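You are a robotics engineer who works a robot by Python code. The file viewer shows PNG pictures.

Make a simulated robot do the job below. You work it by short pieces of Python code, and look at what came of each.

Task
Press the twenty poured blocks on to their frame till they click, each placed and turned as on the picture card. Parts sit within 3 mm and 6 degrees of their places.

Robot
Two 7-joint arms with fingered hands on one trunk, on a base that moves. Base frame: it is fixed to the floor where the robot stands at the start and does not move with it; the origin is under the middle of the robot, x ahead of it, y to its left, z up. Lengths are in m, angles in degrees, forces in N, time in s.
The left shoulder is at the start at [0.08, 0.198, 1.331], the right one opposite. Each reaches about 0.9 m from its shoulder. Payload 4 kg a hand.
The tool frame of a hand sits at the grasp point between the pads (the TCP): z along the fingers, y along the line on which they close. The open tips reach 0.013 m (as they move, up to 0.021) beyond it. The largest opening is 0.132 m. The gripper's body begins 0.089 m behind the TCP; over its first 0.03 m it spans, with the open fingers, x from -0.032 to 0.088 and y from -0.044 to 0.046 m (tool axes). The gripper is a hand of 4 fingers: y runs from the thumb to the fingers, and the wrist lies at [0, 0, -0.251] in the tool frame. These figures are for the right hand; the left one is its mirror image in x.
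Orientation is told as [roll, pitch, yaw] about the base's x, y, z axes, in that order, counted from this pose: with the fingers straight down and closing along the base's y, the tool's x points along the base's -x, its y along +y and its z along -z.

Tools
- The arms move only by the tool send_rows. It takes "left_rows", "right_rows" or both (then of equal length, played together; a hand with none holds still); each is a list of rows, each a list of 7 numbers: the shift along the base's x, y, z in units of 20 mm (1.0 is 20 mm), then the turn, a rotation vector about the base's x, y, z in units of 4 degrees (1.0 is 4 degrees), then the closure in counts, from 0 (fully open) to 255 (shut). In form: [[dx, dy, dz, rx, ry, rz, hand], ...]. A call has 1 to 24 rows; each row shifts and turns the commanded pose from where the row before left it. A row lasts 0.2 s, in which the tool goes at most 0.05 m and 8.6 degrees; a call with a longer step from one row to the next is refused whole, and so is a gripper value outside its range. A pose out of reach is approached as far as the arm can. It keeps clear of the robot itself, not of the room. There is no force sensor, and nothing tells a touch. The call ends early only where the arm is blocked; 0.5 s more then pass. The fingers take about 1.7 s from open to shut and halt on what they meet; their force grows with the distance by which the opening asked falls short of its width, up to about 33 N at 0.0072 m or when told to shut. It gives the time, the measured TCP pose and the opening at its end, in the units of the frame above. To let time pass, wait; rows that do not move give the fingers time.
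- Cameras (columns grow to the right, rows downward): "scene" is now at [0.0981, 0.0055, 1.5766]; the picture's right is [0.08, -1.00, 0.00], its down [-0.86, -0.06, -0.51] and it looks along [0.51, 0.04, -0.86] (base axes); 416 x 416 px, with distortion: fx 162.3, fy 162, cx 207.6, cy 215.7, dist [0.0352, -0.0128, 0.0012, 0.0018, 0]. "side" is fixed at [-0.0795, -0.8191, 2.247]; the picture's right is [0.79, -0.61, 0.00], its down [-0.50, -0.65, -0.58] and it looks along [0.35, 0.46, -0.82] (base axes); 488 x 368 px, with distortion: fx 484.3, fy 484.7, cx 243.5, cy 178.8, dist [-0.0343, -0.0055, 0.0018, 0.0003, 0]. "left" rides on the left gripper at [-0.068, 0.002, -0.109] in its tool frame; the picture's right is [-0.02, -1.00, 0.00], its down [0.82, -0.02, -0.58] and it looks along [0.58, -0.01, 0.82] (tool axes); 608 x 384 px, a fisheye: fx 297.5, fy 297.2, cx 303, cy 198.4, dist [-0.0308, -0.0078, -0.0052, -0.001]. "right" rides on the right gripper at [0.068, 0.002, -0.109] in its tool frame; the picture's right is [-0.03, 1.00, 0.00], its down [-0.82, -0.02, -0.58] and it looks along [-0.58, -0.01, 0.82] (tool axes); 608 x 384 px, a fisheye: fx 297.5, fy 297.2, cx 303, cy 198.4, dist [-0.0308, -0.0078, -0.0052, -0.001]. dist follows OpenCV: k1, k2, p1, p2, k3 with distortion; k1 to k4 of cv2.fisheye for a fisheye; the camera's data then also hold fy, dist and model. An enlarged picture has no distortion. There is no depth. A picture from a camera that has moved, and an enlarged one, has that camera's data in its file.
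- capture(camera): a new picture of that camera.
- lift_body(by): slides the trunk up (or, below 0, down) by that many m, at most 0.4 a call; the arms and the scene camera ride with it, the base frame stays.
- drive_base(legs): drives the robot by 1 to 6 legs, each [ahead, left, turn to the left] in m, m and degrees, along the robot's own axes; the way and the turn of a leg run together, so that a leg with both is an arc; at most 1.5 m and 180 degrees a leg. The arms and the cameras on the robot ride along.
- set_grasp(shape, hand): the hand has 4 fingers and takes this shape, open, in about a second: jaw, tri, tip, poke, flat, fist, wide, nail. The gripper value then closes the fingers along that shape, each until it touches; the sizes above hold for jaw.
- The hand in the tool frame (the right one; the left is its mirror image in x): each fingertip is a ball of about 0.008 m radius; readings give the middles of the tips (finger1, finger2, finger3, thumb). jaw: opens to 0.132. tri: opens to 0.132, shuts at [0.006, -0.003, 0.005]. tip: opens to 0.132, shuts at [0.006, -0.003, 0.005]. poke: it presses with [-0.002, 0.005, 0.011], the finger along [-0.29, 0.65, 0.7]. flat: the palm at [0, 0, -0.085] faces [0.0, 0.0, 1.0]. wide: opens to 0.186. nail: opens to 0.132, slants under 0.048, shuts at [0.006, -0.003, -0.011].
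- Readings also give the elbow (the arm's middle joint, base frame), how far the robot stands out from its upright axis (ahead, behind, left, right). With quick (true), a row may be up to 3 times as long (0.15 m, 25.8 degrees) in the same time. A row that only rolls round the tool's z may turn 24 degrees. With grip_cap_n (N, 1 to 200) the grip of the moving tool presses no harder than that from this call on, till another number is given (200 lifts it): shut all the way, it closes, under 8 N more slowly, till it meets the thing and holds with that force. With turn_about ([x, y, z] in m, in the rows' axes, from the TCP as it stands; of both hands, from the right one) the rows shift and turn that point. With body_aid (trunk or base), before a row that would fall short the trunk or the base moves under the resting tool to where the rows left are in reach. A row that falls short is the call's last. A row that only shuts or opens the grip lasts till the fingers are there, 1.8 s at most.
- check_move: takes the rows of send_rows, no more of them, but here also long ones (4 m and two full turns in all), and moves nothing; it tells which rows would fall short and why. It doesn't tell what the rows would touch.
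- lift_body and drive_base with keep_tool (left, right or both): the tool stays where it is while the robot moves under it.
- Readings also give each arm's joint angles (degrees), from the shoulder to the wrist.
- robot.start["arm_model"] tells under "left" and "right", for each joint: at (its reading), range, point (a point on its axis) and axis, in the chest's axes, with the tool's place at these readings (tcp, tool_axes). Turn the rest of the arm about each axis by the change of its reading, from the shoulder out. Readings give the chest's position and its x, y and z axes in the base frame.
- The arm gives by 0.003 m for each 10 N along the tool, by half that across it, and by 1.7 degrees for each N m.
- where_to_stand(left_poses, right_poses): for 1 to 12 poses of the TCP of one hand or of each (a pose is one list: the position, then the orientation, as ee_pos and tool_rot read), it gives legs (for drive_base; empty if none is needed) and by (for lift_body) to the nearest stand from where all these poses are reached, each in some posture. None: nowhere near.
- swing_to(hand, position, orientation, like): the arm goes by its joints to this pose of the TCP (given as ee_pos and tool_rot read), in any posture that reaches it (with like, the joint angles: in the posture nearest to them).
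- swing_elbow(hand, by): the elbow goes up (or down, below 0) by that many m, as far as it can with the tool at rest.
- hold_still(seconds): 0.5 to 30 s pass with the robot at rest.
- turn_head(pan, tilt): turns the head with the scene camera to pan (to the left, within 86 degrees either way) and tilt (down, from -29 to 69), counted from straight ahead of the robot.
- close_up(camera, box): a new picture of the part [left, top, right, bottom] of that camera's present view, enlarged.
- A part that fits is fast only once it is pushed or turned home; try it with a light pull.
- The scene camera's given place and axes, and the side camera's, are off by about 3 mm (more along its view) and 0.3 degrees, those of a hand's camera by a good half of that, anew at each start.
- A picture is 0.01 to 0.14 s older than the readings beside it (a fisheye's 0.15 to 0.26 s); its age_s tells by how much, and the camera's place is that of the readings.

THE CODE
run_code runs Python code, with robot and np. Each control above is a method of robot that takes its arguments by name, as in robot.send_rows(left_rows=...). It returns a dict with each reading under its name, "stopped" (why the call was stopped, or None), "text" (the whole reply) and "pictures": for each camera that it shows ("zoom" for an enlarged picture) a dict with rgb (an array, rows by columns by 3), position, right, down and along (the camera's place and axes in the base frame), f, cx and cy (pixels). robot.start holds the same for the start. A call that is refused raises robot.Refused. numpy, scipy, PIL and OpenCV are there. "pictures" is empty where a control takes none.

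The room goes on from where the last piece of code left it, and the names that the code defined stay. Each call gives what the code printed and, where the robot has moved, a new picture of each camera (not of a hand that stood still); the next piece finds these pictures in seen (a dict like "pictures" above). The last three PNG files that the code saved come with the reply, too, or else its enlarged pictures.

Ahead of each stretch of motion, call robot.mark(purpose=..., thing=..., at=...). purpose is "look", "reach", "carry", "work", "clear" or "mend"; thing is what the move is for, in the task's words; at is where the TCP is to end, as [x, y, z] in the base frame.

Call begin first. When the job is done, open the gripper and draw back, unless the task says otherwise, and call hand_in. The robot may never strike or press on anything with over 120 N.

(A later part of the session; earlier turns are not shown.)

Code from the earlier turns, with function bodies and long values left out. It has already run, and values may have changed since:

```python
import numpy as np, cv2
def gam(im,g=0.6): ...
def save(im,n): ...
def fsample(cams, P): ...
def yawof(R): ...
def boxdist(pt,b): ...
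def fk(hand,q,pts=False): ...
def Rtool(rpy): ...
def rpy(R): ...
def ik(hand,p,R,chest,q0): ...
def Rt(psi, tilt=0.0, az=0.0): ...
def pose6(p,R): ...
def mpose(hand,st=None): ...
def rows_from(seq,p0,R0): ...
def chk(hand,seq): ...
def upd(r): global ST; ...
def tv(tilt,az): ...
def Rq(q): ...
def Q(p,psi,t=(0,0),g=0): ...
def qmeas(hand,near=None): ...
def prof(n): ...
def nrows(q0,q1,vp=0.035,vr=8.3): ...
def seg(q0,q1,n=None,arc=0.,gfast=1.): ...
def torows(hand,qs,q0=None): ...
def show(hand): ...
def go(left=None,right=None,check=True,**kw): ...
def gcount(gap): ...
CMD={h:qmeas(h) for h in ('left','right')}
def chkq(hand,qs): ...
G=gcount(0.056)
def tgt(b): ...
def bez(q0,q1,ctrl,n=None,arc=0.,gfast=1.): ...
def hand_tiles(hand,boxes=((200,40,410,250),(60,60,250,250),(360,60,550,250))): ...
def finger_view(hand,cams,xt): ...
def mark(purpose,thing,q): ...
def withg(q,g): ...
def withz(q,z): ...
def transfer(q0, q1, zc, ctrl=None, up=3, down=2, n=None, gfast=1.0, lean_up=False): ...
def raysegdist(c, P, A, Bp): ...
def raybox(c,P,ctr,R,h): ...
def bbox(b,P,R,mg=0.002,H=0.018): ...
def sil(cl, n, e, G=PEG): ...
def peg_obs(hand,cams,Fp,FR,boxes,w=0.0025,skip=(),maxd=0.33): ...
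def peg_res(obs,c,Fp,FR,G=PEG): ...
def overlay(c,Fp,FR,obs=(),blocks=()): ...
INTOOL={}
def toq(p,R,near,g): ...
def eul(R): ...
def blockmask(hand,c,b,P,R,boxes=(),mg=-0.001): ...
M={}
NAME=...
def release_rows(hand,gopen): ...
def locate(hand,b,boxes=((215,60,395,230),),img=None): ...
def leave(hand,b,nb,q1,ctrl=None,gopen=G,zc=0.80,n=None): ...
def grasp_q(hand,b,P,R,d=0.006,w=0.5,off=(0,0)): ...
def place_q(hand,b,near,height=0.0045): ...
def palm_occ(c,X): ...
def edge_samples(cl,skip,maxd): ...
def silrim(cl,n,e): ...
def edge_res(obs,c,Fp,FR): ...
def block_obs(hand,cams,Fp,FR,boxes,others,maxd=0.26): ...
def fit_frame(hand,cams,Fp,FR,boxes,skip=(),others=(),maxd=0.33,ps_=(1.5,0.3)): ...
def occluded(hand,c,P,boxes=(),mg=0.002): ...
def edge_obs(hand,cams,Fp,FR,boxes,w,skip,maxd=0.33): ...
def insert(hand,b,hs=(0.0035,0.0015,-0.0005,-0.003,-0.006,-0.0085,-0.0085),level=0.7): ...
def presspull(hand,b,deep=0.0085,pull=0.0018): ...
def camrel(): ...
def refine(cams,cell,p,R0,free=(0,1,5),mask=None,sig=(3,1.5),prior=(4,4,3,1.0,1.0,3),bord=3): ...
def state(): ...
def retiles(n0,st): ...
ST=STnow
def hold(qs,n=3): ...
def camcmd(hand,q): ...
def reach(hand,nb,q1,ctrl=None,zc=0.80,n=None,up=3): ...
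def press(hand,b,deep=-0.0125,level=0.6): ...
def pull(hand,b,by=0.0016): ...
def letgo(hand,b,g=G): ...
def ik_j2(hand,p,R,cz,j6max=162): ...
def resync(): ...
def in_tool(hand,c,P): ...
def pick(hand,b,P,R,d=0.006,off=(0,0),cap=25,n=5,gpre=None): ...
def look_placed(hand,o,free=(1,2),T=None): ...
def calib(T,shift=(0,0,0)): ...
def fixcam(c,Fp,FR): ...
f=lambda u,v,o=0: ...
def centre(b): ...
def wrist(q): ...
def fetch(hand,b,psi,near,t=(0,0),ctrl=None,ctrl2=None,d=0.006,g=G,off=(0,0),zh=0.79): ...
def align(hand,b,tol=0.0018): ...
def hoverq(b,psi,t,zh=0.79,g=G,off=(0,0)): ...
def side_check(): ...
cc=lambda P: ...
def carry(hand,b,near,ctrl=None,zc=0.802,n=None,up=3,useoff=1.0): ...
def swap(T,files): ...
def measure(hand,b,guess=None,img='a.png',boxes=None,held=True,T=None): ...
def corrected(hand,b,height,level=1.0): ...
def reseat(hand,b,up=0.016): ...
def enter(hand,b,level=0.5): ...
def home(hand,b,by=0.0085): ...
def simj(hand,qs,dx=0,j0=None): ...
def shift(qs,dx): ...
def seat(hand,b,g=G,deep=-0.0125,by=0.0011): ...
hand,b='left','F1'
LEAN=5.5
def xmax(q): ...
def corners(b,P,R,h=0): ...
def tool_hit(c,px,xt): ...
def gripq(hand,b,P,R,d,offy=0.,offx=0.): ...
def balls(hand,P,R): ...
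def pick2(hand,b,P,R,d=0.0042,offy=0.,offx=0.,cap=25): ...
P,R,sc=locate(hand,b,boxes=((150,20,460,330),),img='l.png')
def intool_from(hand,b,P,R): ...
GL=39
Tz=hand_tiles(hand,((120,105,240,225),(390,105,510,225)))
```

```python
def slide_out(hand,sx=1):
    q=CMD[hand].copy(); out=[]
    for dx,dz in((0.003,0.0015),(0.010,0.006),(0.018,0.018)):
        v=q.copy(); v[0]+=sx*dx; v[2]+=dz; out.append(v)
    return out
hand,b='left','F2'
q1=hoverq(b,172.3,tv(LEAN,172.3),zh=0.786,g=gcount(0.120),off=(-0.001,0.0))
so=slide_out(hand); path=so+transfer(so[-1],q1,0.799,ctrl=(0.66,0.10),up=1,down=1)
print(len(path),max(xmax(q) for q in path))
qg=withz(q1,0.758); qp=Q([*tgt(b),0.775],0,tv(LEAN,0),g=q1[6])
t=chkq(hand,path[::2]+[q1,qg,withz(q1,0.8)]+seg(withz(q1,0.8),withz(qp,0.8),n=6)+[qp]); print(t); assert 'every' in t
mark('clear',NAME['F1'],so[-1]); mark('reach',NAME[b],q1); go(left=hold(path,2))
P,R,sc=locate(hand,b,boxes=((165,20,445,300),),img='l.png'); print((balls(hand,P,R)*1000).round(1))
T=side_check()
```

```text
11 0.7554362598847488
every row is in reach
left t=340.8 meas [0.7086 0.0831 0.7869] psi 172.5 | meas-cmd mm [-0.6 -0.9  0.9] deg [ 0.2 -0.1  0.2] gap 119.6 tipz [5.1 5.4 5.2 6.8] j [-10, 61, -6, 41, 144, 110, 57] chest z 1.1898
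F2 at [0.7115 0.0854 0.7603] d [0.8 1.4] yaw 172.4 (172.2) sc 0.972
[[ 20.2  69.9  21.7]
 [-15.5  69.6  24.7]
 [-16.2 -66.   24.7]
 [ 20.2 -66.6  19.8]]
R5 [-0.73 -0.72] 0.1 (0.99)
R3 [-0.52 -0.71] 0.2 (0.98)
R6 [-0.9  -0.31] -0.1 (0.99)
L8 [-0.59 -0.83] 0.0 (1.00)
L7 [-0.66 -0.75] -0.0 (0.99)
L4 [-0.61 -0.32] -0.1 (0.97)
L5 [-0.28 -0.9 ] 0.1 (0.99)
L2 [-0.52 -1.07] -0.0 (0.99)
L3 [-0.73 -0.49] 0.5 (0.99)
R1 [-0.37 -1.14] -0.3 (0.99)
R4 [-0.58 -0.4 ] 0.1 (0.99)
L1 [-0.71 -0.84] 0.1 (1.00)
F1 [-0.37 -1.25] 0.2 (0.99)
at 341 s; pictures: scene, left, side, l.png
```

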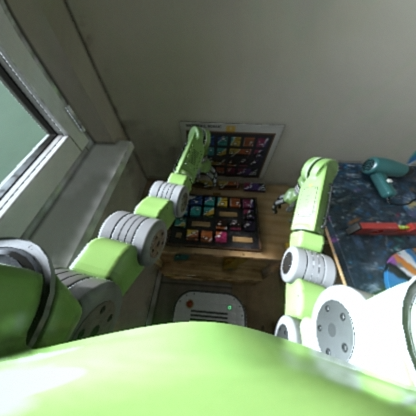

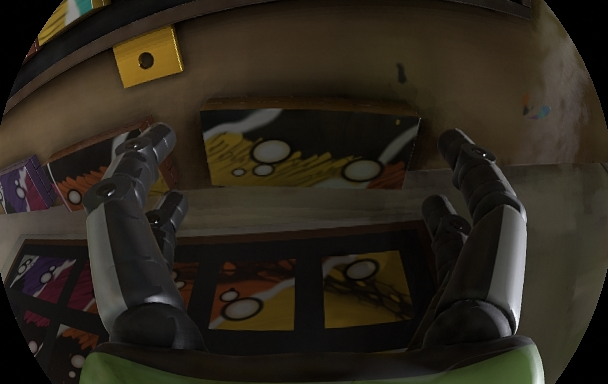

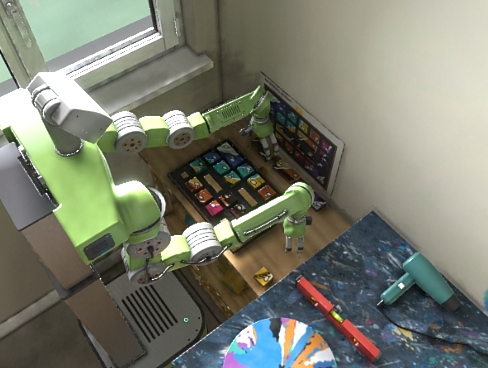

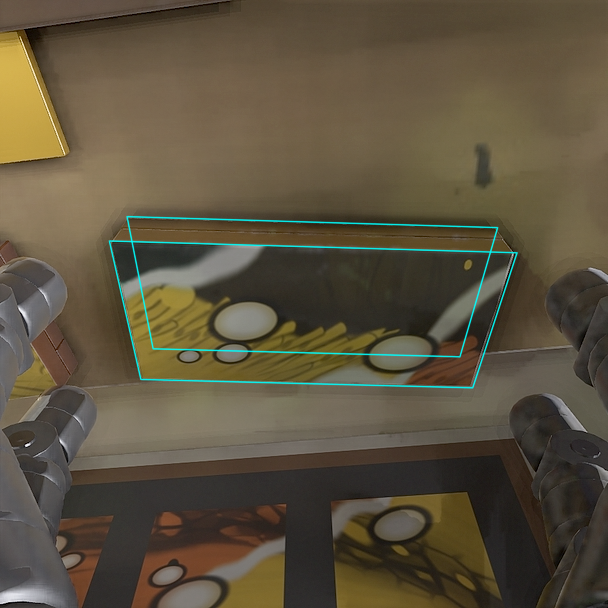

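```python
pick2(hand,b,P,R,d=0.0038,offx=-0.0005)
P,R,sc=locate(hand,b,boxes=((150,20,460,330),),img='l.png'); print((balls(hand,P,R)*1000).round(1)); intool_from(hand,b,P,R); print(INTOOL[b][0])
q0=CMD[hand].copy(); q1=place_q(hand,b,0); path=transfer(q0,q1,0.802)
def xmax2(q):
    C=np.array([[sx*0.028,sy*0.074,z] for sx in(-1,1) for sy in(-1,1) for z in(0.005,-0.05)]); return max((q[:3]+C@Rq(q).T)[:,0].max(),wrist(q)[0]+0.05)
print(q1.round(3),np.round([xmax2(q) for q in path[:14]],3))
```

```text
block in command coordinates [0.712  0.0855 0.7578] dyaw -0.07
left t=343.0 meas [0.711  0.083  0.7594] psi 172.1 | meas-cmd mm [-0.  -2.7  0.4] deg [-0.1 -0.1  0. ] gap 106.8 tipz [5.9 5.1 4.8 6. ] j [-10, 64, -9, 35, 148, 102, 61] chest z 1.1898
F2 at [0.7125 0.0877 0.7591] d [1.9 3.7] yaw 172.3 (172.2) sc 0.959
[[ 18.6  61.   -6.1]
 [-18.   61.3  -1.8]
 [-17.6 -61.2  -1.8]
 [ 18.8 -59.8  -6.5]]
[ 0.00042109 -0.00148621  0.00148385]
[ 4.58e-01  6.80e-02  7.82e-01 -2.04e-01  1.19e-01  5.50e+00  2.55e+02] [0.749 0.749 0.748 0.747 0.743 0.739 0.734 0.727 0.719 0.709 0.698 0.686
 0.672 0.66 ]
at 343 s; pictures: scene, left, side, l.png
```

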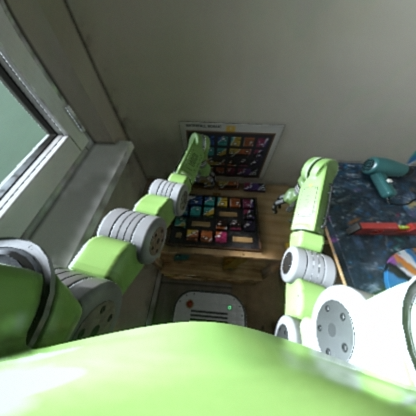

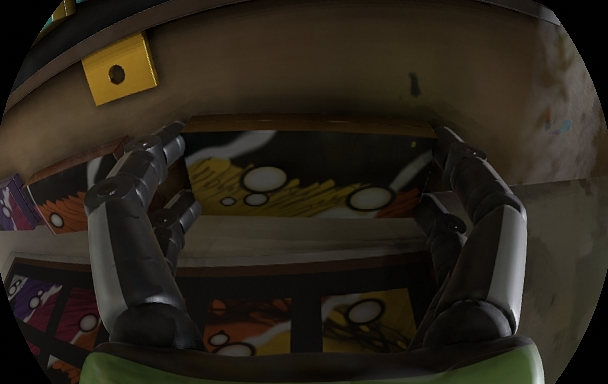

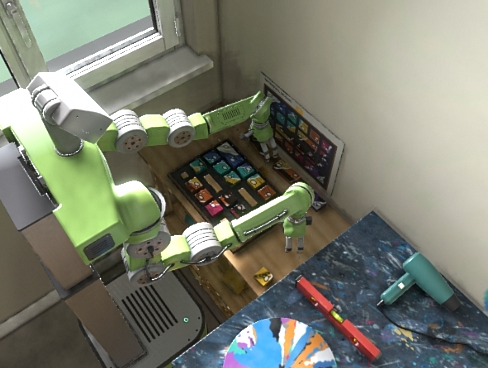

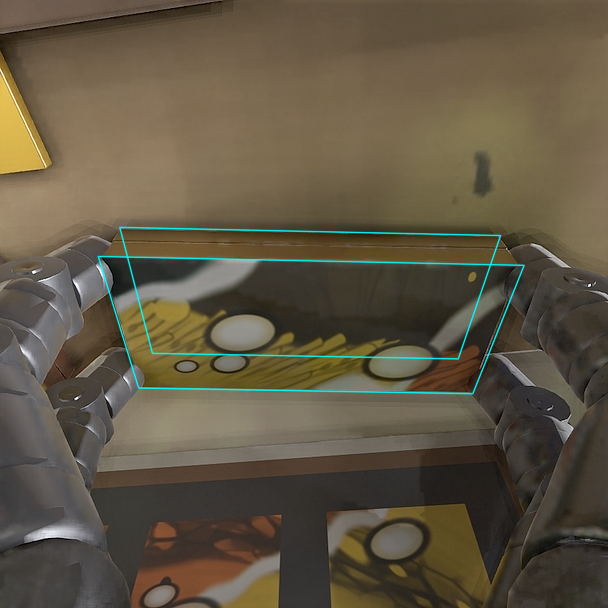

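```python
carry(hand,b,0,useoff=0.3); state(); print((balls(hand,M['P'],M['R'])*1000).round(1))
```

```text
left t=350.2 meas [0.456  0.0691 0.7839] psi -0.3 | meas-cmd mm [-1.9  1.1  1.7] deg [-0.1  0.2 -0. ] gap 106.3 tipz [5.9 5.1 4.8 6.5] j [-18, -14, 71, 53, 116, 154, -137] chest z 1.1880
F2 sc 0.974 | frame [0.4879 0.0011 0.7576] [0.08 0.11 0.04] {'blk': (72, 0.06), 'peg': (32, 0.03), 'face': (4, 0.21), 'rim': (18, 0.12)}
   REL mm [-0.59  0.17  5.62] deg [0.06 0.48 0.16]
   in tool [ 0.1 -1.5  2. ]
   cam rel frame [ 46.17  68.1  128.28] block in cam [  2.87  -8.45 130.65] age 0.185
[[ 18.8  60.9  -5.3]
 [-17.9  61.3  -1.4]
 [-18.2 -61.2  -1.5]
 [ 17.5 -60.8  -6.3]]
at 350 s; pictures: scene, left, side, a.png
```

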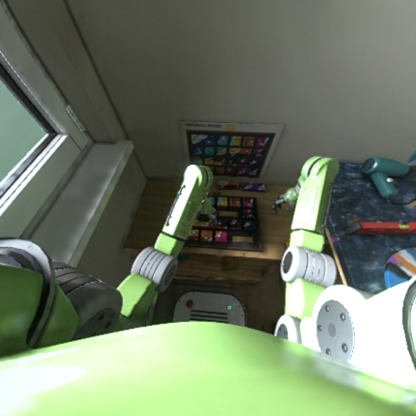

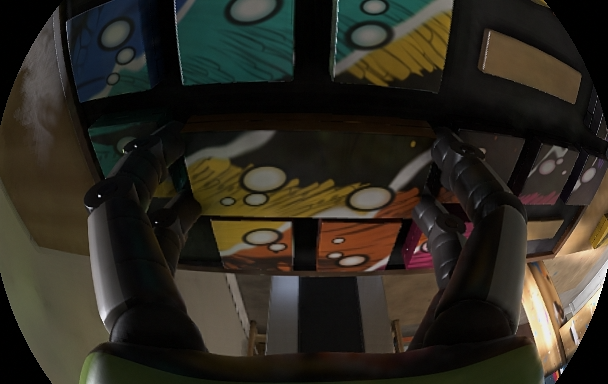

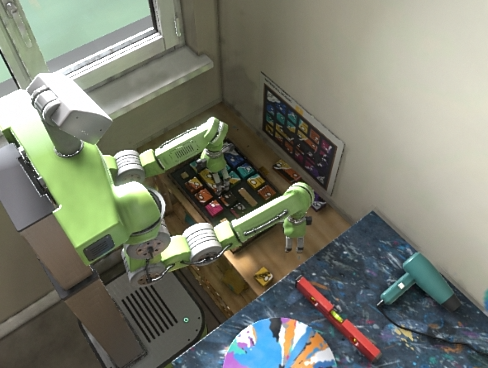

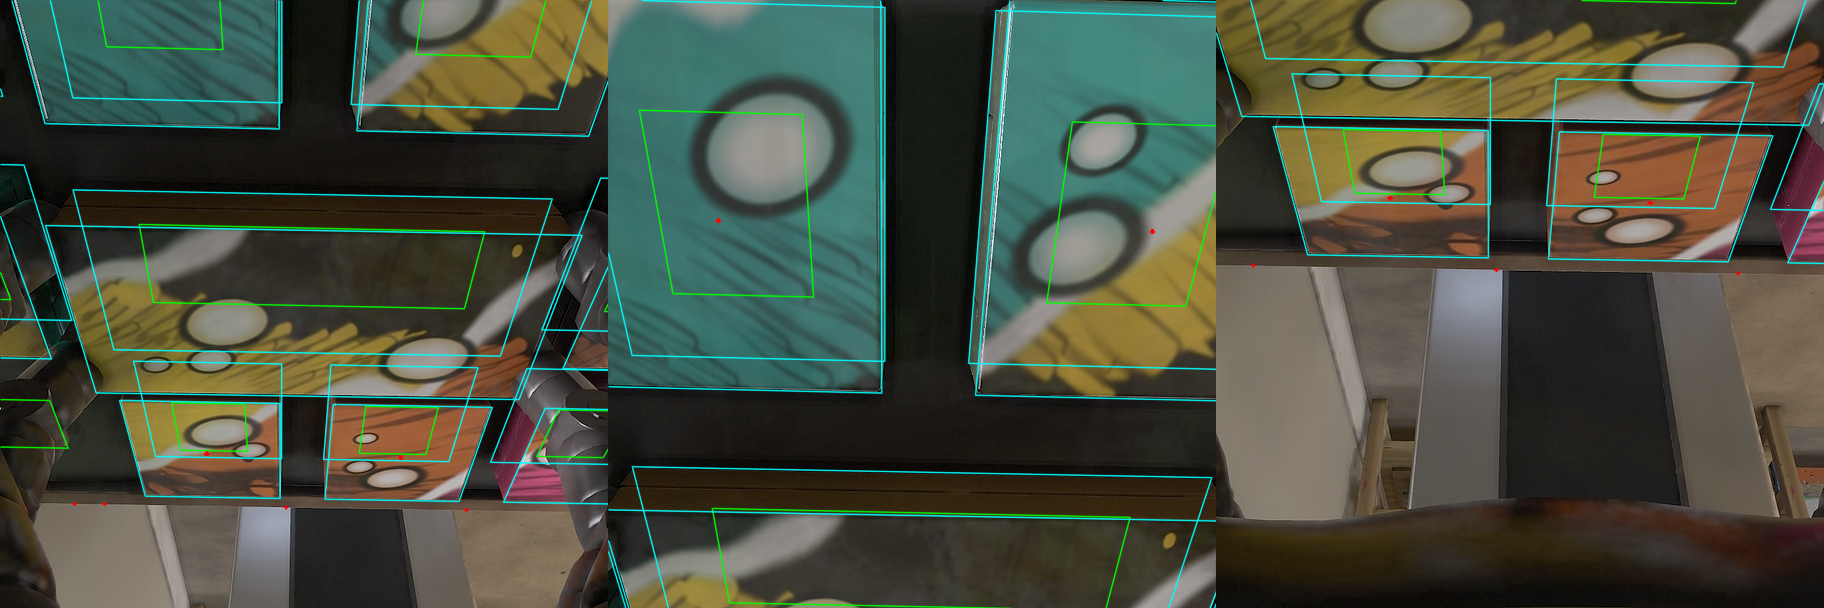

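```python
press(hand,b,deep=-0.0135); state(); pull(hand,b,0.0013); state(); letgo(hand,b,GL); state(); print((balls(hand,M['P'],M['R'])*1000).round(1))
```

```text
left t=352.1 meas [0.4563 0.0655 0.7706] psi -0.2 | meas-cmd mm [-2.1 -2.3  7.5] deg [ 0.2 -0.1 -0.5] gap 105.9 tipz [5.9 5.1 5.3 6.5] j [-18, -13, 68, 54, 121, 149, -132] chest z 1.1903
F2 sc 0.973 | frame [0.4888 0.0011 0.7595] [0.14 0.22 0.02] {'blk': (72, 0.09), 'peg': (33, 0.02), 'face': (4, 0.25), 'rim': (17, 0.18)}
   REL mm [ 0.2  -0.09 -6.43] deg [-0.16 -0.06  0.09]
   cam rel frame [ 45.83  68.08 116.37] block in cam [  2.68  -7.7  130.25] age 0.186
left t=353.2 meas [0.4564 0.0671 0.7727] psi -0.3 | meas-cmd mm [-2.  -0.7  1.5] deg [ 0.1 -0.1 -0. ] gap 105.9 tipz [5.9 5.1 5.  6.5] j [-18, -14, 69, 54, 120, 150, -133] chest z 1.1900
F2 sc 0.973 | frame [4.889e-01 7.000e-04 7.593e-01] [0.14 0.21 0.05] {'blk': (72, 0.08), 'peg': (33, 0.02), 'face': (5, 0.23), 'rim': (17, 0.17)}
   REL mm [ 0.18 -0.1  -6.43] deg [-0.17 -0.03  0.08]
   cam rel frame [ 46.28  68.13 116.68] block in cam [  2.86  -8.31 130.72] age 0.186
left t=354.1 meas [0.457  0.0666 0.7722] psi -0.2 | meas-cmd mm [-1.4 -1.2  1. ] deg [ 0.2  0.  -0. ] gap 112.4 tipz [5.2 6.3 5.  5.9] j [-18, -14, 69, 54, 120, 150, -133] chest z 1.1901
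F2 sc 0.974 | frame [0.4884 0.0008 0.7594] [0.13 0.18 0.03] {'blk': (72, 0.08), 'peg': (32, 0.03), 'face': (4, 0.22), 'rim': (16, 0.17)}
   REL mm [ 0.22 -0.08 -6.41] deg [-0.16 -0.02  0.06]
== F2 pressed -6.43 pulled -6.43 free -6.41 spring 0.37
   cam rel frame [ 46.87  68.13 117.04] block in cam [  3.14  -8.05 131.34] age 0.169
[[ 19.2  62.6  -4.4]
 [-17.7  62.7  -2.2]
 [-17.6 -63.7  -1.3]
 [ 19.5 -64.3  -5.5]]
at 354 s; pictures: scene, left, side, a.png
```

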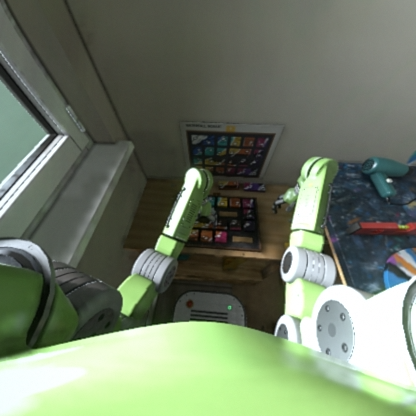

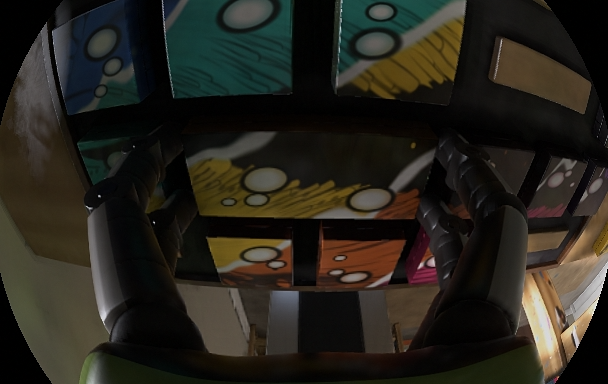

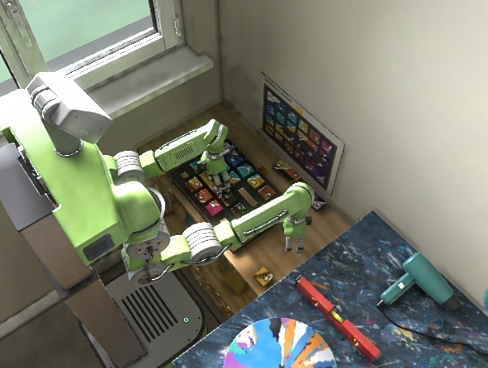

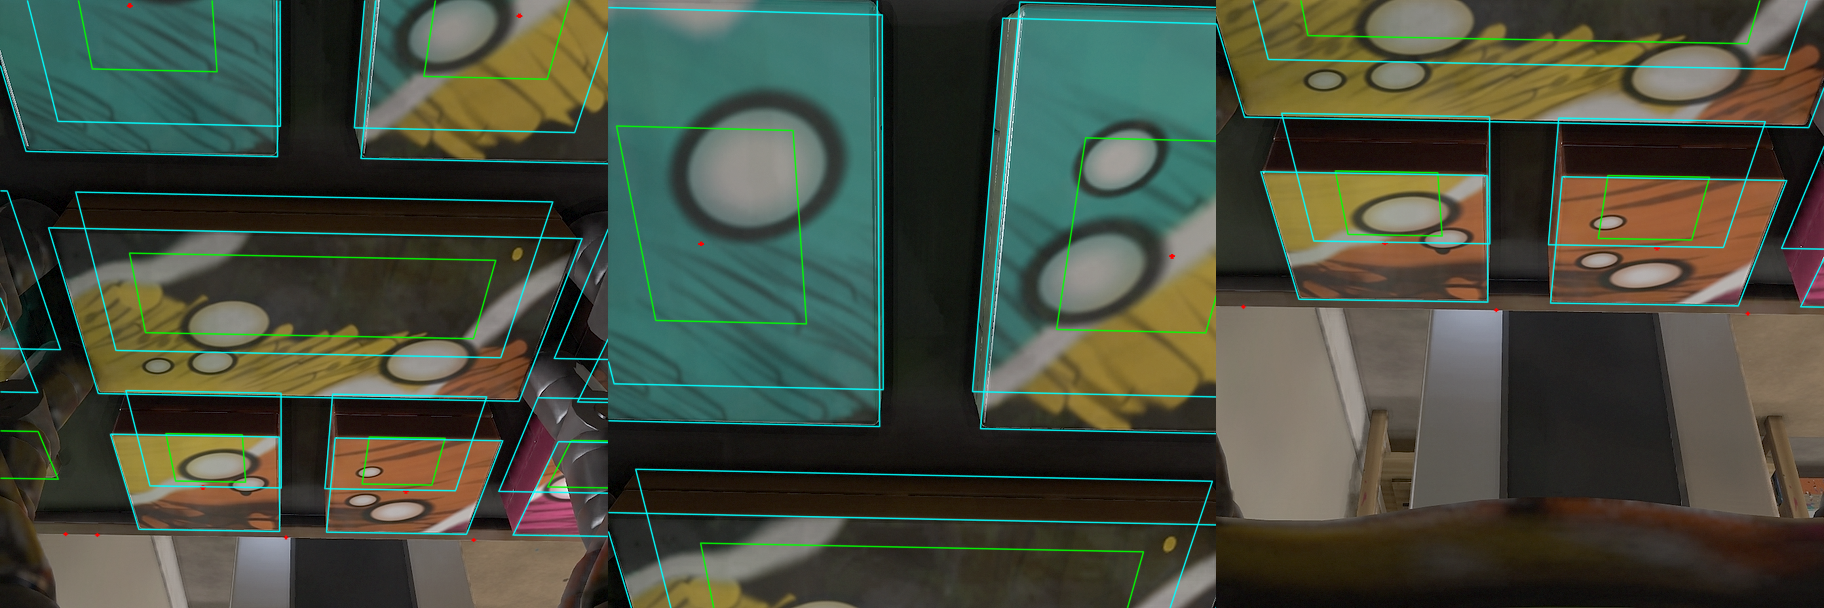

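```python
def segd(a,b,c,d):
    u=np.linspace(0,1,15)[:,None]; A=a+(b-a)*u; C=c+(d-c)*u; return np.linalg.norm(A[:,None]-C[None],axis=2).min()
def chain(hand,j,ch):
    Pt,Rt_,PP=fk(hand,j,True); return [x+ch for x in PP[1:]]+[Pt+ch]
ch=np.array(ST['chest position'])
qR=Q([*tgt('R7'),0.775],-90); rj=simj('right',seg(CMD['right'],qR,n=8),dx=-0.06)[-1]; print(rj[0].round(),rj[1])
CR=chain('right',rj[0],ch+[-0.06,0,0]); print(np.round(CR,3))
for p in([0.62,0.30,0.85],[0.60,0.30,0.98],[0.60,0.30,1.05],[0.58,0.30,1.10],[0.56,0.30,1.15],[0.52,0.30,1.15]):
    ql=Q(p,20,g=G); pth=seg(withz(CMD['left'],0.8),ql,n=8); lj=simj('left',pth)[-1]; CL=chain('left',lj[0],ch+[-0.06,0,0])
    d=min(segd(CL[i],CL[i+1],CR[k],CR[k+1]) for i in range(len(CL)-1) for k in range(len(CR)-1))
    print(p,lj[0].round(),round(lj[1],1),'axis distance %.3f'%d,'elbow',CL[2].round(3),chkq('left',pth)[:110])
```

```text
[-44.  20.  36.  52. 128. 138. 172.] 0.00015481806045257194
[[ 0.022 -0.198  1.19 ]
 [ 0.063 -0.159  1.032]
 [ 0.177 -0.048  0.968]
 [ 0.252  0.025  0.963]
 [ 0.393  0.163  1.026]
 [ 0.393  0.163  0.956]
 [ 0.393  0.163  0.775]]
[0.62, 0.3, 0.85] [  11.   27.   49.   33.  126.  140. -135.] 0.0 axis distance 0.104 elbow [0.265 0.243 1.035] every row is in reach
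[0.6, 0.3, 0.98] [  11.   31.   73.   13.  108.  161. -153.] 0.0 axis distance 0.153 elbow [0.258 0.244 1.123] every row is in reach
[0.6, 0.3, 1.05] [  11.   41.   78.    2.  106.  164. -156.] 9.4 axis distance 0.197 elbow [0.257 0.244 1.174] left hand would fall short: row 6, 7, 8 (row 6: joint 4, 6 at its end (1 is at the shoulder); short by 0.021 m
[0.58, 0.3, 1.1] [  12.   35.   90.    2.  106.  164. -156.] 35.6 axis distance 0.204 elbow [0.232 0.24  1.179] left hand would fall short: row 3, 4, 5, 6, 7, 8 (row 3: joint 3, 6 at its end (1 is at the shoulder); short b
[0.56, 0.3, 1.15] [  12.   36.   95.    2.  106.  164. -157.] 60.9 axis distance 0.218 elbow [0.219 0.239 1.19 ] left hand would fall short: row 3, 4, 5, 6, 7, 8 (row 3: joint 3, 6 at its end (1 is at the shoulder); short b
[0.52, 0.3, 1.15] [  13.   35.   95.    2.  106.  164. -158.] 84.5 axis distance 0.221 elbow [0.218 0.243 1.189] left hand would fall short: row 3, 4, 5, 6, 7, 8 (row 3: joint 3, 6 at its end (1 is at the shoulder); short b
at 354 s; pictures: scene, side
```

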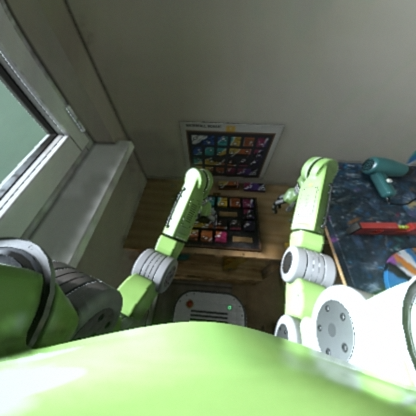

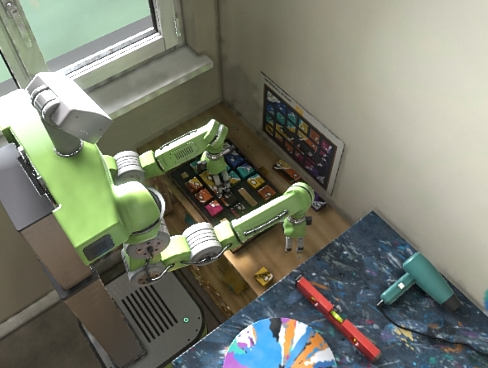

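```python
for p,tl in(([0.62,0.29,1.05],15),([0.62,0.29,1.06],25),([0.64,0.29,1.08],30),([0.60,0.29,1.10],35),([0.64,0.29,1.12],40)):
    ql=Q(p,20,tv(tl,190),g=G); pth=seg(withz(CMD['left'],0.8),ql,n=8); lj=simj('left',pth)[-1]; CL=chain('left',lj[0],ch+[-0.06,0,0])
    d=min(segd(CL[i],CL[i+1],CR[k],CR[k+1]) for i in range(len(CL)-1) for k in range(len(CR)-1))
    print(p,tl,lj[0].round(),round(lj[1],1),'axis distance %.3f'%d,'elbow',CL[2].round(3),chkq('left',pth)[:110])
q7=hoverq('R7',5.9,(0,0))
for psi in(-90,-95,-100):
    qR=Q([*tgt('R7'),0.775],psi,g=G)
    pth=shift([withz(q7,0.81),withz(q7,0.76),withz(q7,0.8)]+seg(withz(q7,0.8),withz(qR,0.8),n=6)+[qR],-0.06)
    print(psi,chkq('right',pth)[:300])
```

```text
[0.62, 0.29, 1.05] 15 [  10.   27.   79.   26.  112.  157. -148.] 0.0 axis distance 0.165 elbow [0.246 0.235 1.119] every row is in reach
[0.62, 0.29, 1.06] 25 [  10.   16.   80.   42.  118.  150. -142.] 0.0 axis distance 0.155 elbow [0.23  0.233 1.083] every row is in reach
[0.64, 0.29, 1.08] 30 [   9.   20.   75.   46.  122.  145. -137.] 0.0 axis distance 0.152 elbow [0.24  0.233 1.082] every row is in reach
[0.6, 0.29, 1.1] 35 [  10.    7.   86.   54.  121.  147. -140.] 0.0 axis distance 0.170 elbow [0.206 0.23  1.069] every row is in reach
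[0.64, 0.29, 1.12] 40 [   9.   16.   76.   56.  127.  139. -132.] 0.0 axis distance 0.158 elbow [0.232 0.231 1.072] every row is in reach
-90 right hand would fall short: row 7, 8, 9, 10 (row 7: the arm would meet the other arm; short by 0.048 m and 9.0 degrees; the last pose is in reach with the trunk moved by -0.1 m)
-95 right hand would fall short: row 7, 8, 9, 10 (row 7: the arm would meet the other arm; short by 0.048 m and 9.0 degrees; the last pose is in reach with the trunk moved by -0.1 m)
-100 right hand would fall short: row 7, 8, 9, 10 (row 7: the arm would meet the other arm; short by 0.05 m and 11.0 degrees; the last pose is in reach with the trunk moved by -0.1 m)
at 354 s; pictures: scene, side
```

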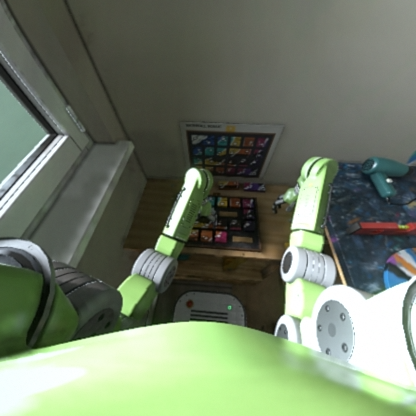

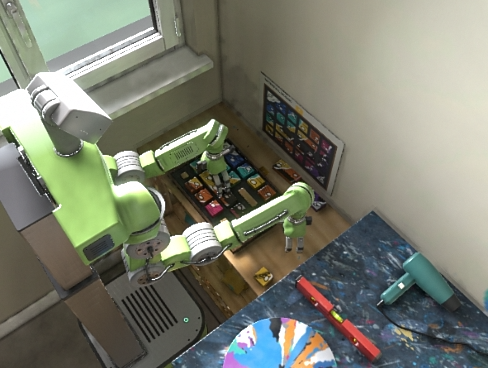

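```python
def chk2(lp,rp):
    n=max(len(lp),len(rp)); lp=lp+[lp[-1]]*(n-len(lp)); rp=rp+[rp[-1]]*(n-len(rp))
    t=robot.check_move(left_rows=torows('left',lp),right_rows=torows('right',rp))['text']
    return ' / '.join(l for l in t.split('\n') if 'fingertips' not in l)[:260]
for p,tl in(([0.60,0.29,1.05],15),([0.56,0.29,1.08],30)):
  ql=Q(p,20,tv(tl,190),g=G); lp=[withz(CMD['left'],0.8)]+seg(withz(CMD['left'],0.8),ql,n=6)
  for psi,dy in((-90,0),(-95,0),(-100,0),(-90,0.02),(-90,0.04)):
    qR=Q([*(tgt('R7')+[0,dy]),0.765],psi,g=G)
    rp=shift([withz(q7,0.81)]*5+[withz(q7,0.76),withz(q7,0.8)]+seg(withz(q7,0.8),withz(qR,0.8),n=8)+[qR],-0.06)
    print(p,psi,dy,chk2(lp,rp))
```

```text
[0.6, 0.29, 1.05] -90 0 every row is in reach
[0.6, 0.29, 1.05] -95 0 every row is in reach
[0.6, 0.29, 1.05] -100 0 right hand would fall short: row 16 (row 16: joint 7 at its end (1 is at the shoulder); short by 0.004 m and 0.0 degrees; the last pose is in reach with the trunk moved by -0.1 m; with body_aid the robot looks for a place from which the rows are in reach)
[0.6, 0.29, 1.05] -90 0.02 every row is in reach
[0.6, 0.29, 1.05] -90 0.04 right hand would fall short: row 16 (row 16: joint 7 at its end (1 is at the shoulder); short by 0.006 m and 0.0 degrees; the last pose is in reach with the trunk moved by -0.1 m; with body_aid the robot looks for a place from which the rows are in reach)
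[0.56, 0.29, 1.08] -90 0 every row is in reach
[0.56, 0.29, 1.08] -95 0 every row is in reach
[0.56, 0.29, 1.08] -100 0 right hand would fall short: row 16 (row 16: joint 7 at its end (1 is at the shoulder); short by 0.004 m and 0.0 degrees; the last pose is in reach with the trunk moved by -0.1 m; with body_aid the robot looks for a place from which the rows are in reach)
[0.56, 0.29, 1.08] -90 0.02 every row is in reach
[0.56, 0.29, 1.08] -90 0.04 right hand would fall short: row 16 (row 16: joint 7 at its end (1 is at the shoulder); short by 0.006 m and 0.0 degrees; the last pose is in reach with the trunk moved by -0.1 m; with body_aid the robot looks for a place from which the rows are in reach)
at 354 s; pictures: scene, side
```

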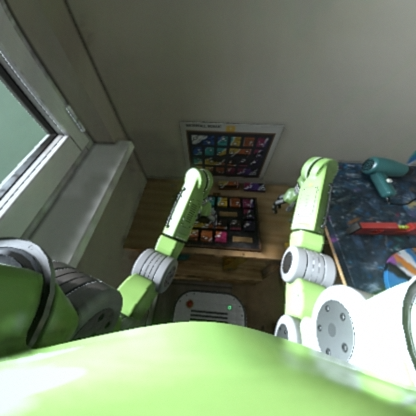

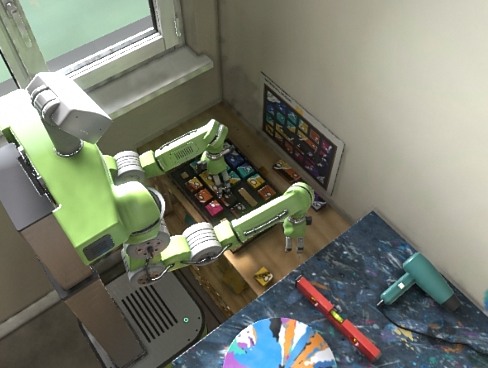

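```python
ql=Q([0.60,0.28,1.05],15,tv(15,190),g=GL); so=slide_out('left')
up=withz(so[-1],so[-1][2]+0.025); up[0]+=0.006
pl=so+[up]+seg(up,ql,n=11)
mark('clear',NAME['F2'],ql); go(left=pl)
T=side_check()
hand,b='right','F3'
q1=hoverq(b,3.7,tv(LEAN,183.7),zh=0.786,g=gcount(0.120),off=(-0.001,0.0))
path=transfer(CMD[hand].copy(),q1,0.806,ctrl=(0.62,-0.12),up=0,down=1)
print(len(path),max(xmax2(q) for q in path))
qg=withz(q1,0.758); qp=Q([*tgt(b),0.775],0,tv(LEAN,180),g=q1[6])
t=chkq(hand,path[::2]+[q1,qg,withz(q1,0.8)]+seg(withz(q1,0.8),withz(qp,0.8),n=6)+[qp]); print(t); assert 'every' in t
mark('reach',NAME[b],q1); go(right=hold(path,2))
P,R,sc=locate(hand,b,boxes=((165,20,445,300),),img='l.png'); print((balls(hand,P,R)*1000).round(1))
```

```text
left t=358.0 meas [0.5986 0.279  1.0501] psi 14.7 | meas-cmd mm [-1.4 -1.   0.1] deg [-0.3  0.2 -0.1] gap 112.2 tipz [4.8 6.4 5.3 5.6] j [9, 20, 89, 24, 111, 158, -153] chest z 1.1905
R5 [-0.72 -0.71] 0.1 (0.99)
R3 [-0.51 -0.7 ] 0.2 (0.97)
R6 [-0.89 -0.31] -0.0 (0.99)
L8 [-0.58 -0.83] 0.0 (1.00)
L7 [-0.65 -0.75] -0.0 (0.99)
L4 [-0.6  -0.32] -0.1 (0.98)
L5 [-0.26 -0.91] 0.1 (0.99)
L2 [-0.51 -1.09] -0.0 (0.99)
L3 [-0.72 -0.49] 0.5 (0.99)
R1 [-0.36 -1.15] -0.3 (0.98)
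R4 [-0.57 -0.41] 0.1 (0.99)
L1 [-0.71 -0.85] 0.1 (1.00)
F1 [-0.36 -1.25] 0.2 (0.99)
F2 [-0.57 -0.86] -0.2 (0.99)
14 0.7409759731644617
every row is in reach
right t=362.0 meas [ 0.7085 -0.0612  0.7859] psi 3.7 | meas-cmd mm [ 0.6  0.5 -0.1] deg [0.  0.1 0. ] gap 119.6 tipz [5.3 4.9 6.  5. ] j [-12, 57, 14, 18, 148, 100, 68] chest z 1.1903
F3 at [ 0.7101 -0.0635  0.7578] d [ 0.7 -1.8] yaw 3.3 (3.7) sc 0.974
[[-19.   69.2  22. ]
 [ 18.2  69.2  26. ]
 [ 17.6 -66.5  24.5]
 [-17.  -66.7  22.2]]
at 362 s; pictures: scene, right, left, side, l.png
```

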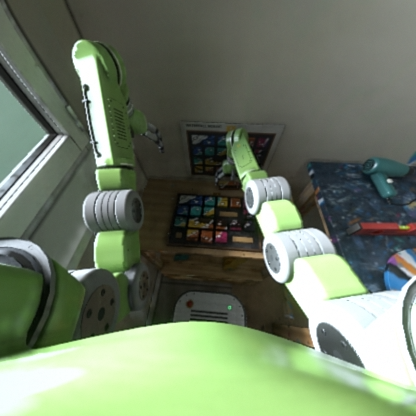

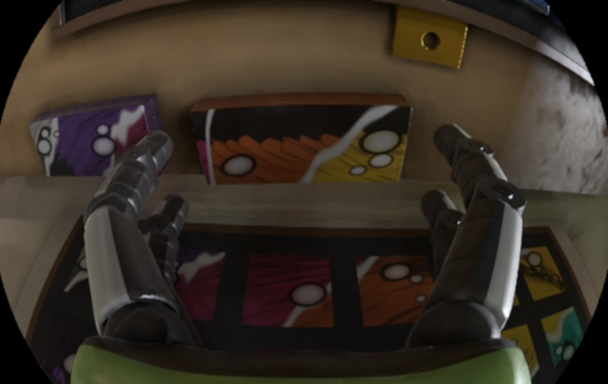

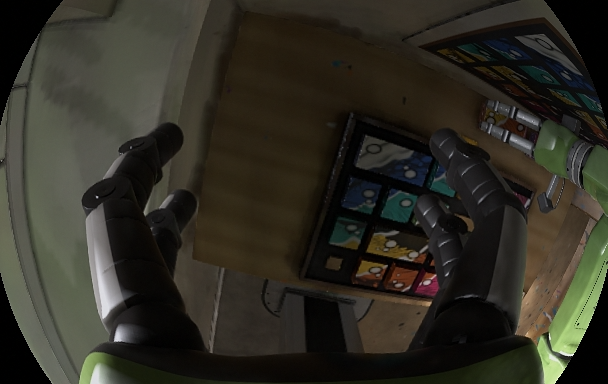

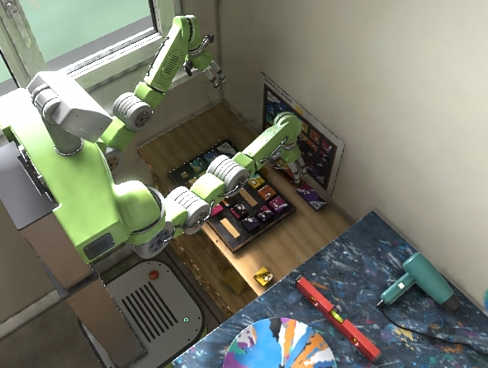

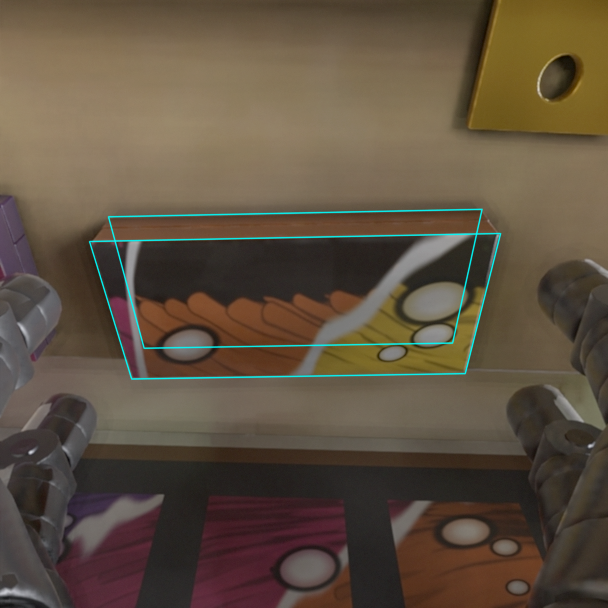

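```python
pick2(hand,b,P,R,d=0.004,offx=-0.0005)
P,R,sc=locate(hand,b,boxes=((150,20,460,330),)); print((balls(hand,P,R)*1000).round(1)); assert sc>0.9; intool_from(hand,b,P,R); print(INTOOL[b][0])
carry(hand,b,0,useoff=0.3); state(); print((balls(hand,M['P'],M['R'])*1000).round(1))
```

```text
block in command coordinates [ 0.7086 -0.063   0.7574] dyaw -0.39
right t=364.5 meas [ 0.7087 -0.0631  0.7584] psi 3.2 | meas-cmd mm [ 1.1 -0.1  0. ] deg [-0.1 -0.  -0. ] gap 106.3 tipz [4.6 4.9 5.8 5.3] j [-12, 62, 5, 17, 151, 94, 71] chest z 1.1903
F3 at [ 0.7109 -0.0628  0.7576] d [ 1.5 -1.1] yaw 3.2 (3.7) sc 0.959
[[-18.4  60.8  -5.4]
 [ 17.8  61.1  -2.2]
 [ 17.  -60.4  -3.2]
 [-18.6 -60.2  -6.1]]
[-0.0007639  -0.00112382  0.00100511]
right t=368.0 meas [ 0.5224 -0.0615  0.782 ] psi 0.1 | meas-cmd mm [ 2.3 -0.6  0.4] deg [0.1 0.2 0. ] gap 106.1 tipz [4.6 4.9 5.8 5.3] j [-18, -4, 56, 62, 126, 137, 55] chest z 1.1896
F3 sc 0.974 | frame [0.4909 0.0029 0.7573] [ 0.04 -0.05 -0.23] {'blk': (72, 0.06), 'peg': (8, 0.14), 'face': (10, 0.07), 'rim': (5, 0.19)}
   REL mm [1.41 0.5  5.01] deg [ 0.56 -0.62  0.46]
   in tool [-0.7 -0.9  1.3]
   cam rel frame [-45.96 -61.81 126.84] block in cam [ -0.87  -7.66 130.36] age 0.203
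[[-18.3  60.6  -5.3]
 [ 18.   60.9  -2.6]
 [ 16.9 -60.6  -2.7]
 [-18.8 -60.4  -5.2]]
at 368 s; pictures: scene, right, side, a.png
```

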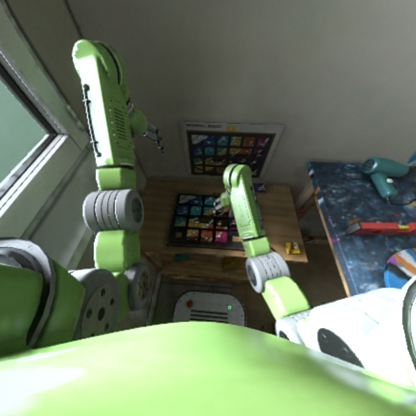

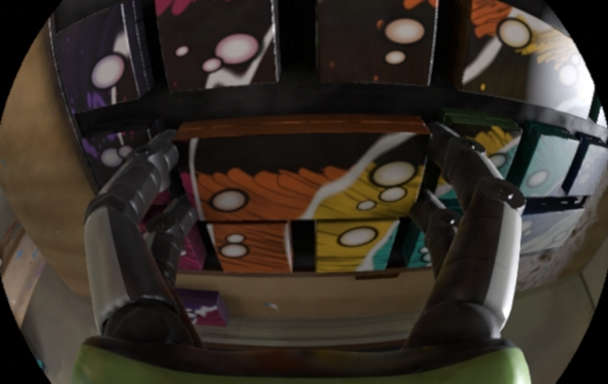

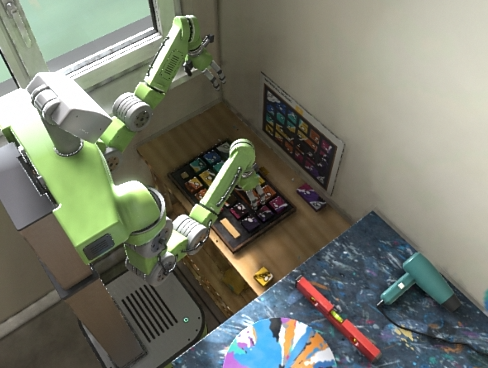

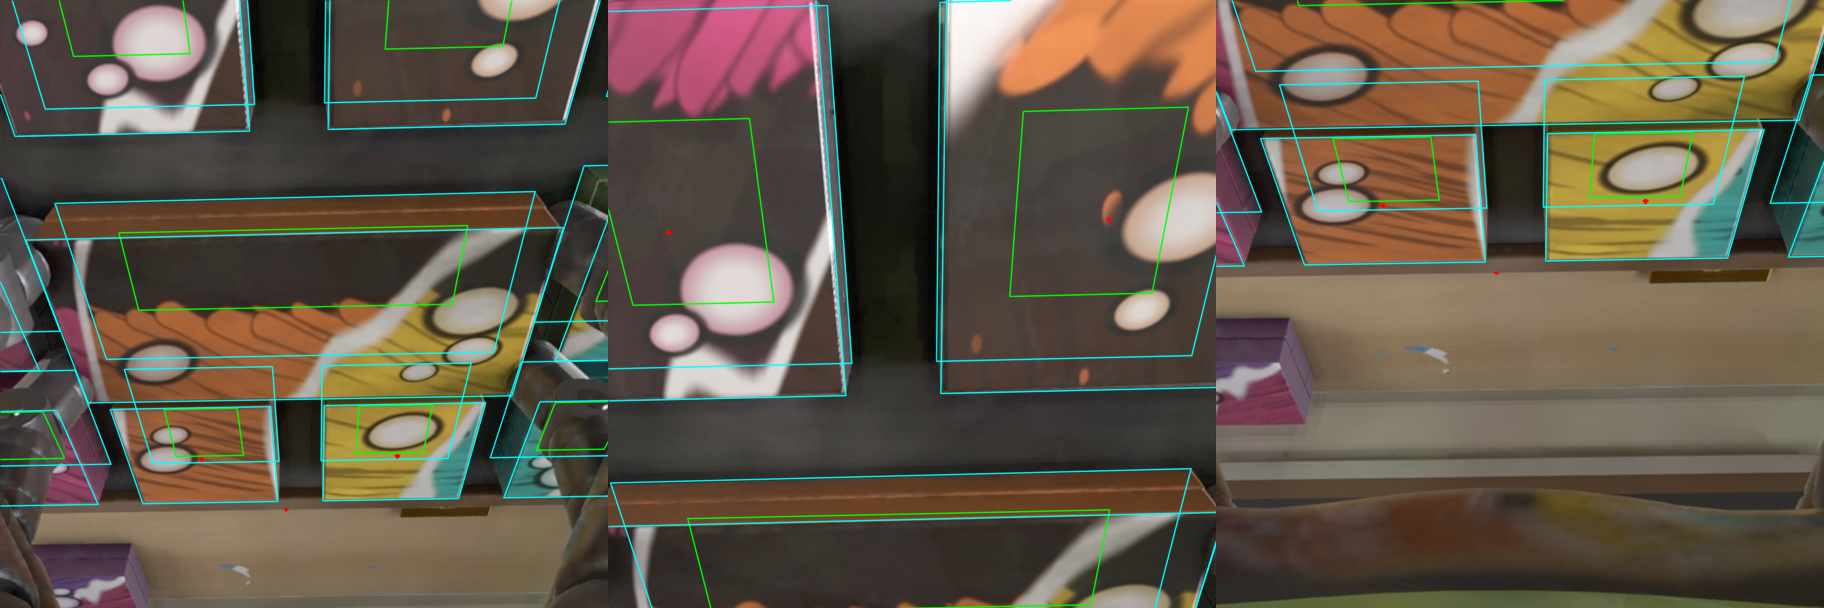

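```python
q=corrected(hand,b,0.002,0.3); mark('carry',NAME[b],q); go(right=hold(seg(CMD[hand],q,n=2),2)); measure(hand,b)
press(hand,b,deep=-0.0135,level=0.2); state()
```

```text
right t=369.2 meas [ 0.5204 -0.0607  0.7777] psi -0.2 | meas-cmd mm [ 1.7  0.6 -0.8] deg [ 0.2 -0.1 -0.2] gap 106.1 tipz [4.6 4.9 5.8 5.3] j [-18, -4, 55, 62, 126, 137, 56] chest z 1.1896
F3 sc 0.973 | frame [0.4901 0.001  0.7572] [ 0.02 -0.15 -0.05] {'blk': (80, 0.05), 'peg': (7, 0.09), 'face': (10, 0.05), 'rim': (12, 0.42)}
   REL mm [1.27 0.69 2.  ] deg [ 0.03 -0.66 -0.01]
right t=370.9 meas [ 0.519  -0.061   0.7701] psi -0.4 | meas-cmd mm [1.4 1.  7.1] deg [ 0.  -0.  -0.3] gap 105.7 tipz [4.6 4.9 5.8 5.3] j [-18, -5, 56, 60, 128, 134, 58] chest z 1.1902
F3 sc 0.975 | frame [0.4906 0.0022 0.7577] [ 0.11  0.01 -0.12] {'blk': (80, 0.06), 'peg': (5, 0.11), 'face': (10, 0.04), 'rim': (3, 0.58)}
   REL mm [ 0.29 -0.02 -6.88] deg [ 0.03 -0.55 -0.09]
   cam rel frame [-47.28 -60.51 114.19] block in cam [ -0.87  -7.22 129.96] age 0.203
at 371 s; pictures: scene, right, side, a.png
```

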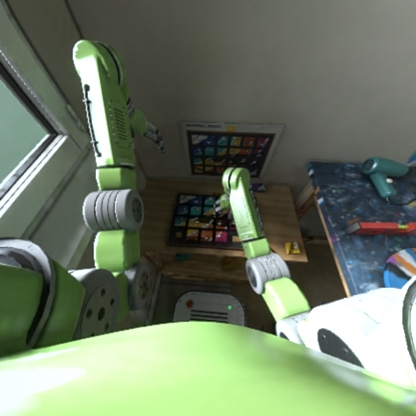

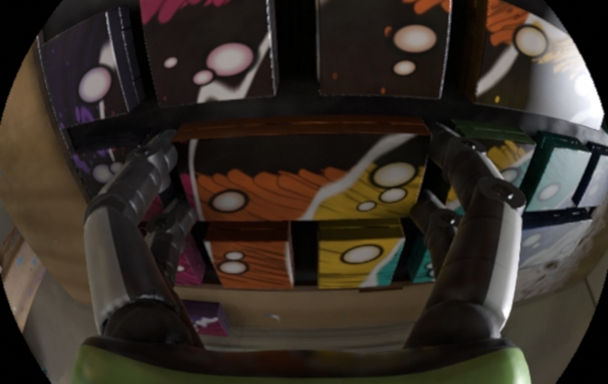

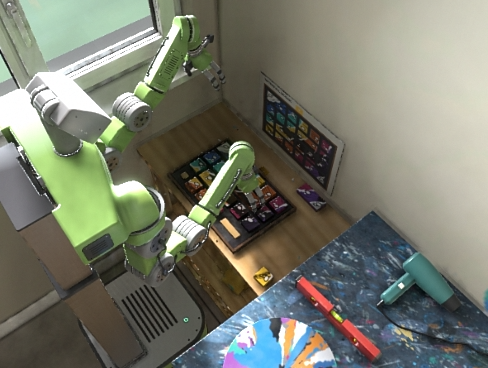

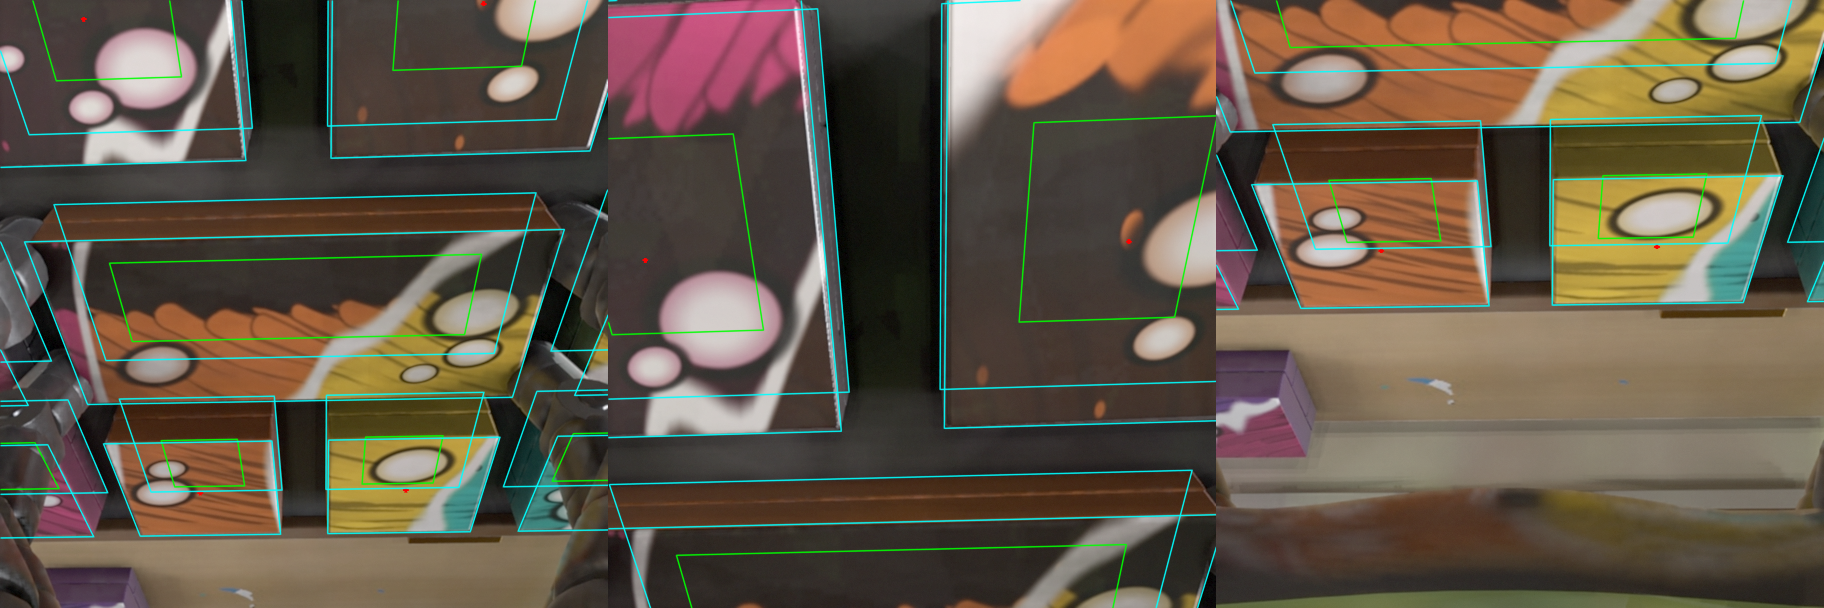

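```python
pull(hand,b,0.0012); state(); letgo(hand,b,GL); state(); print((balls(hand,M['P'],M['R'])*1000).round(1))
```

```text
right t=372.2 meas [ 0.519  -0.0613  0.7704] psi -0.3 | meas-cmd mm [1.5 0.7 0.5] deg [ 0.1 -0.  -0. ] gap 105.8 tipz [5.8 4.9 5.8 5.3] j [-18, -5, 56, 60, 128, 134, 58] chest z 1.1901
F3 sc 0.974 | frame [0.4903 0.0025 0.7575] [ 0.08 -0.18 -0.12] {'blk': (88, 0.06), 'peg': (6, 0.18), 'face': (10, 0.07), 'rim': (3, 0.33)}
   REL mm [ 0.25  0.02 -6.86] deg [ 0.03 -0.5  -0.08]
   cam rel frame [-46.7  -60.39 115.3 ] block in cam [ -0.87  -7.52 130.43] age 0.203
right t=373.1 meas [ 0.5185 -0.0607  0.7716] psi -0.4 | meas-cmd mm [1.  1.3 1.7] deg [0.  0.1 0.1] gap 112.3 tipz [6.2 6.4 5.9 5.9] j [-18, -5, 56, 60, 128, 135, 58] chest z 1.1901
F3 sc 0.975 | frame [0.49   0.0014 0.7587] [ 0.16 -0.13 -0.27] {'blk': (80, 0.06), 'peg': (7, 0.03), 'face': (10, 0.05), 'rim': (12, 0.31)}
   REL mm [ 0.27 -0.04 -6.84] deg [-0.04 -0.54 -0.1 ]
== F3 pressed -6.88 pulled -6.86 free -6.84 spring 0.23
   cam rel frame [-47.16 -60.39 115.52] block in cam [ -0.83  -7.25 130.9 ] age 0.187
[[-19.8  63.1  -6.7]
 [ 17.3  64.   -4.1]
 [ 16.5 -63.1  -3.1]
 [-18.9 -63.9  -5.9]]
at 373 s; pictures: scene, right, side, a.png
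```

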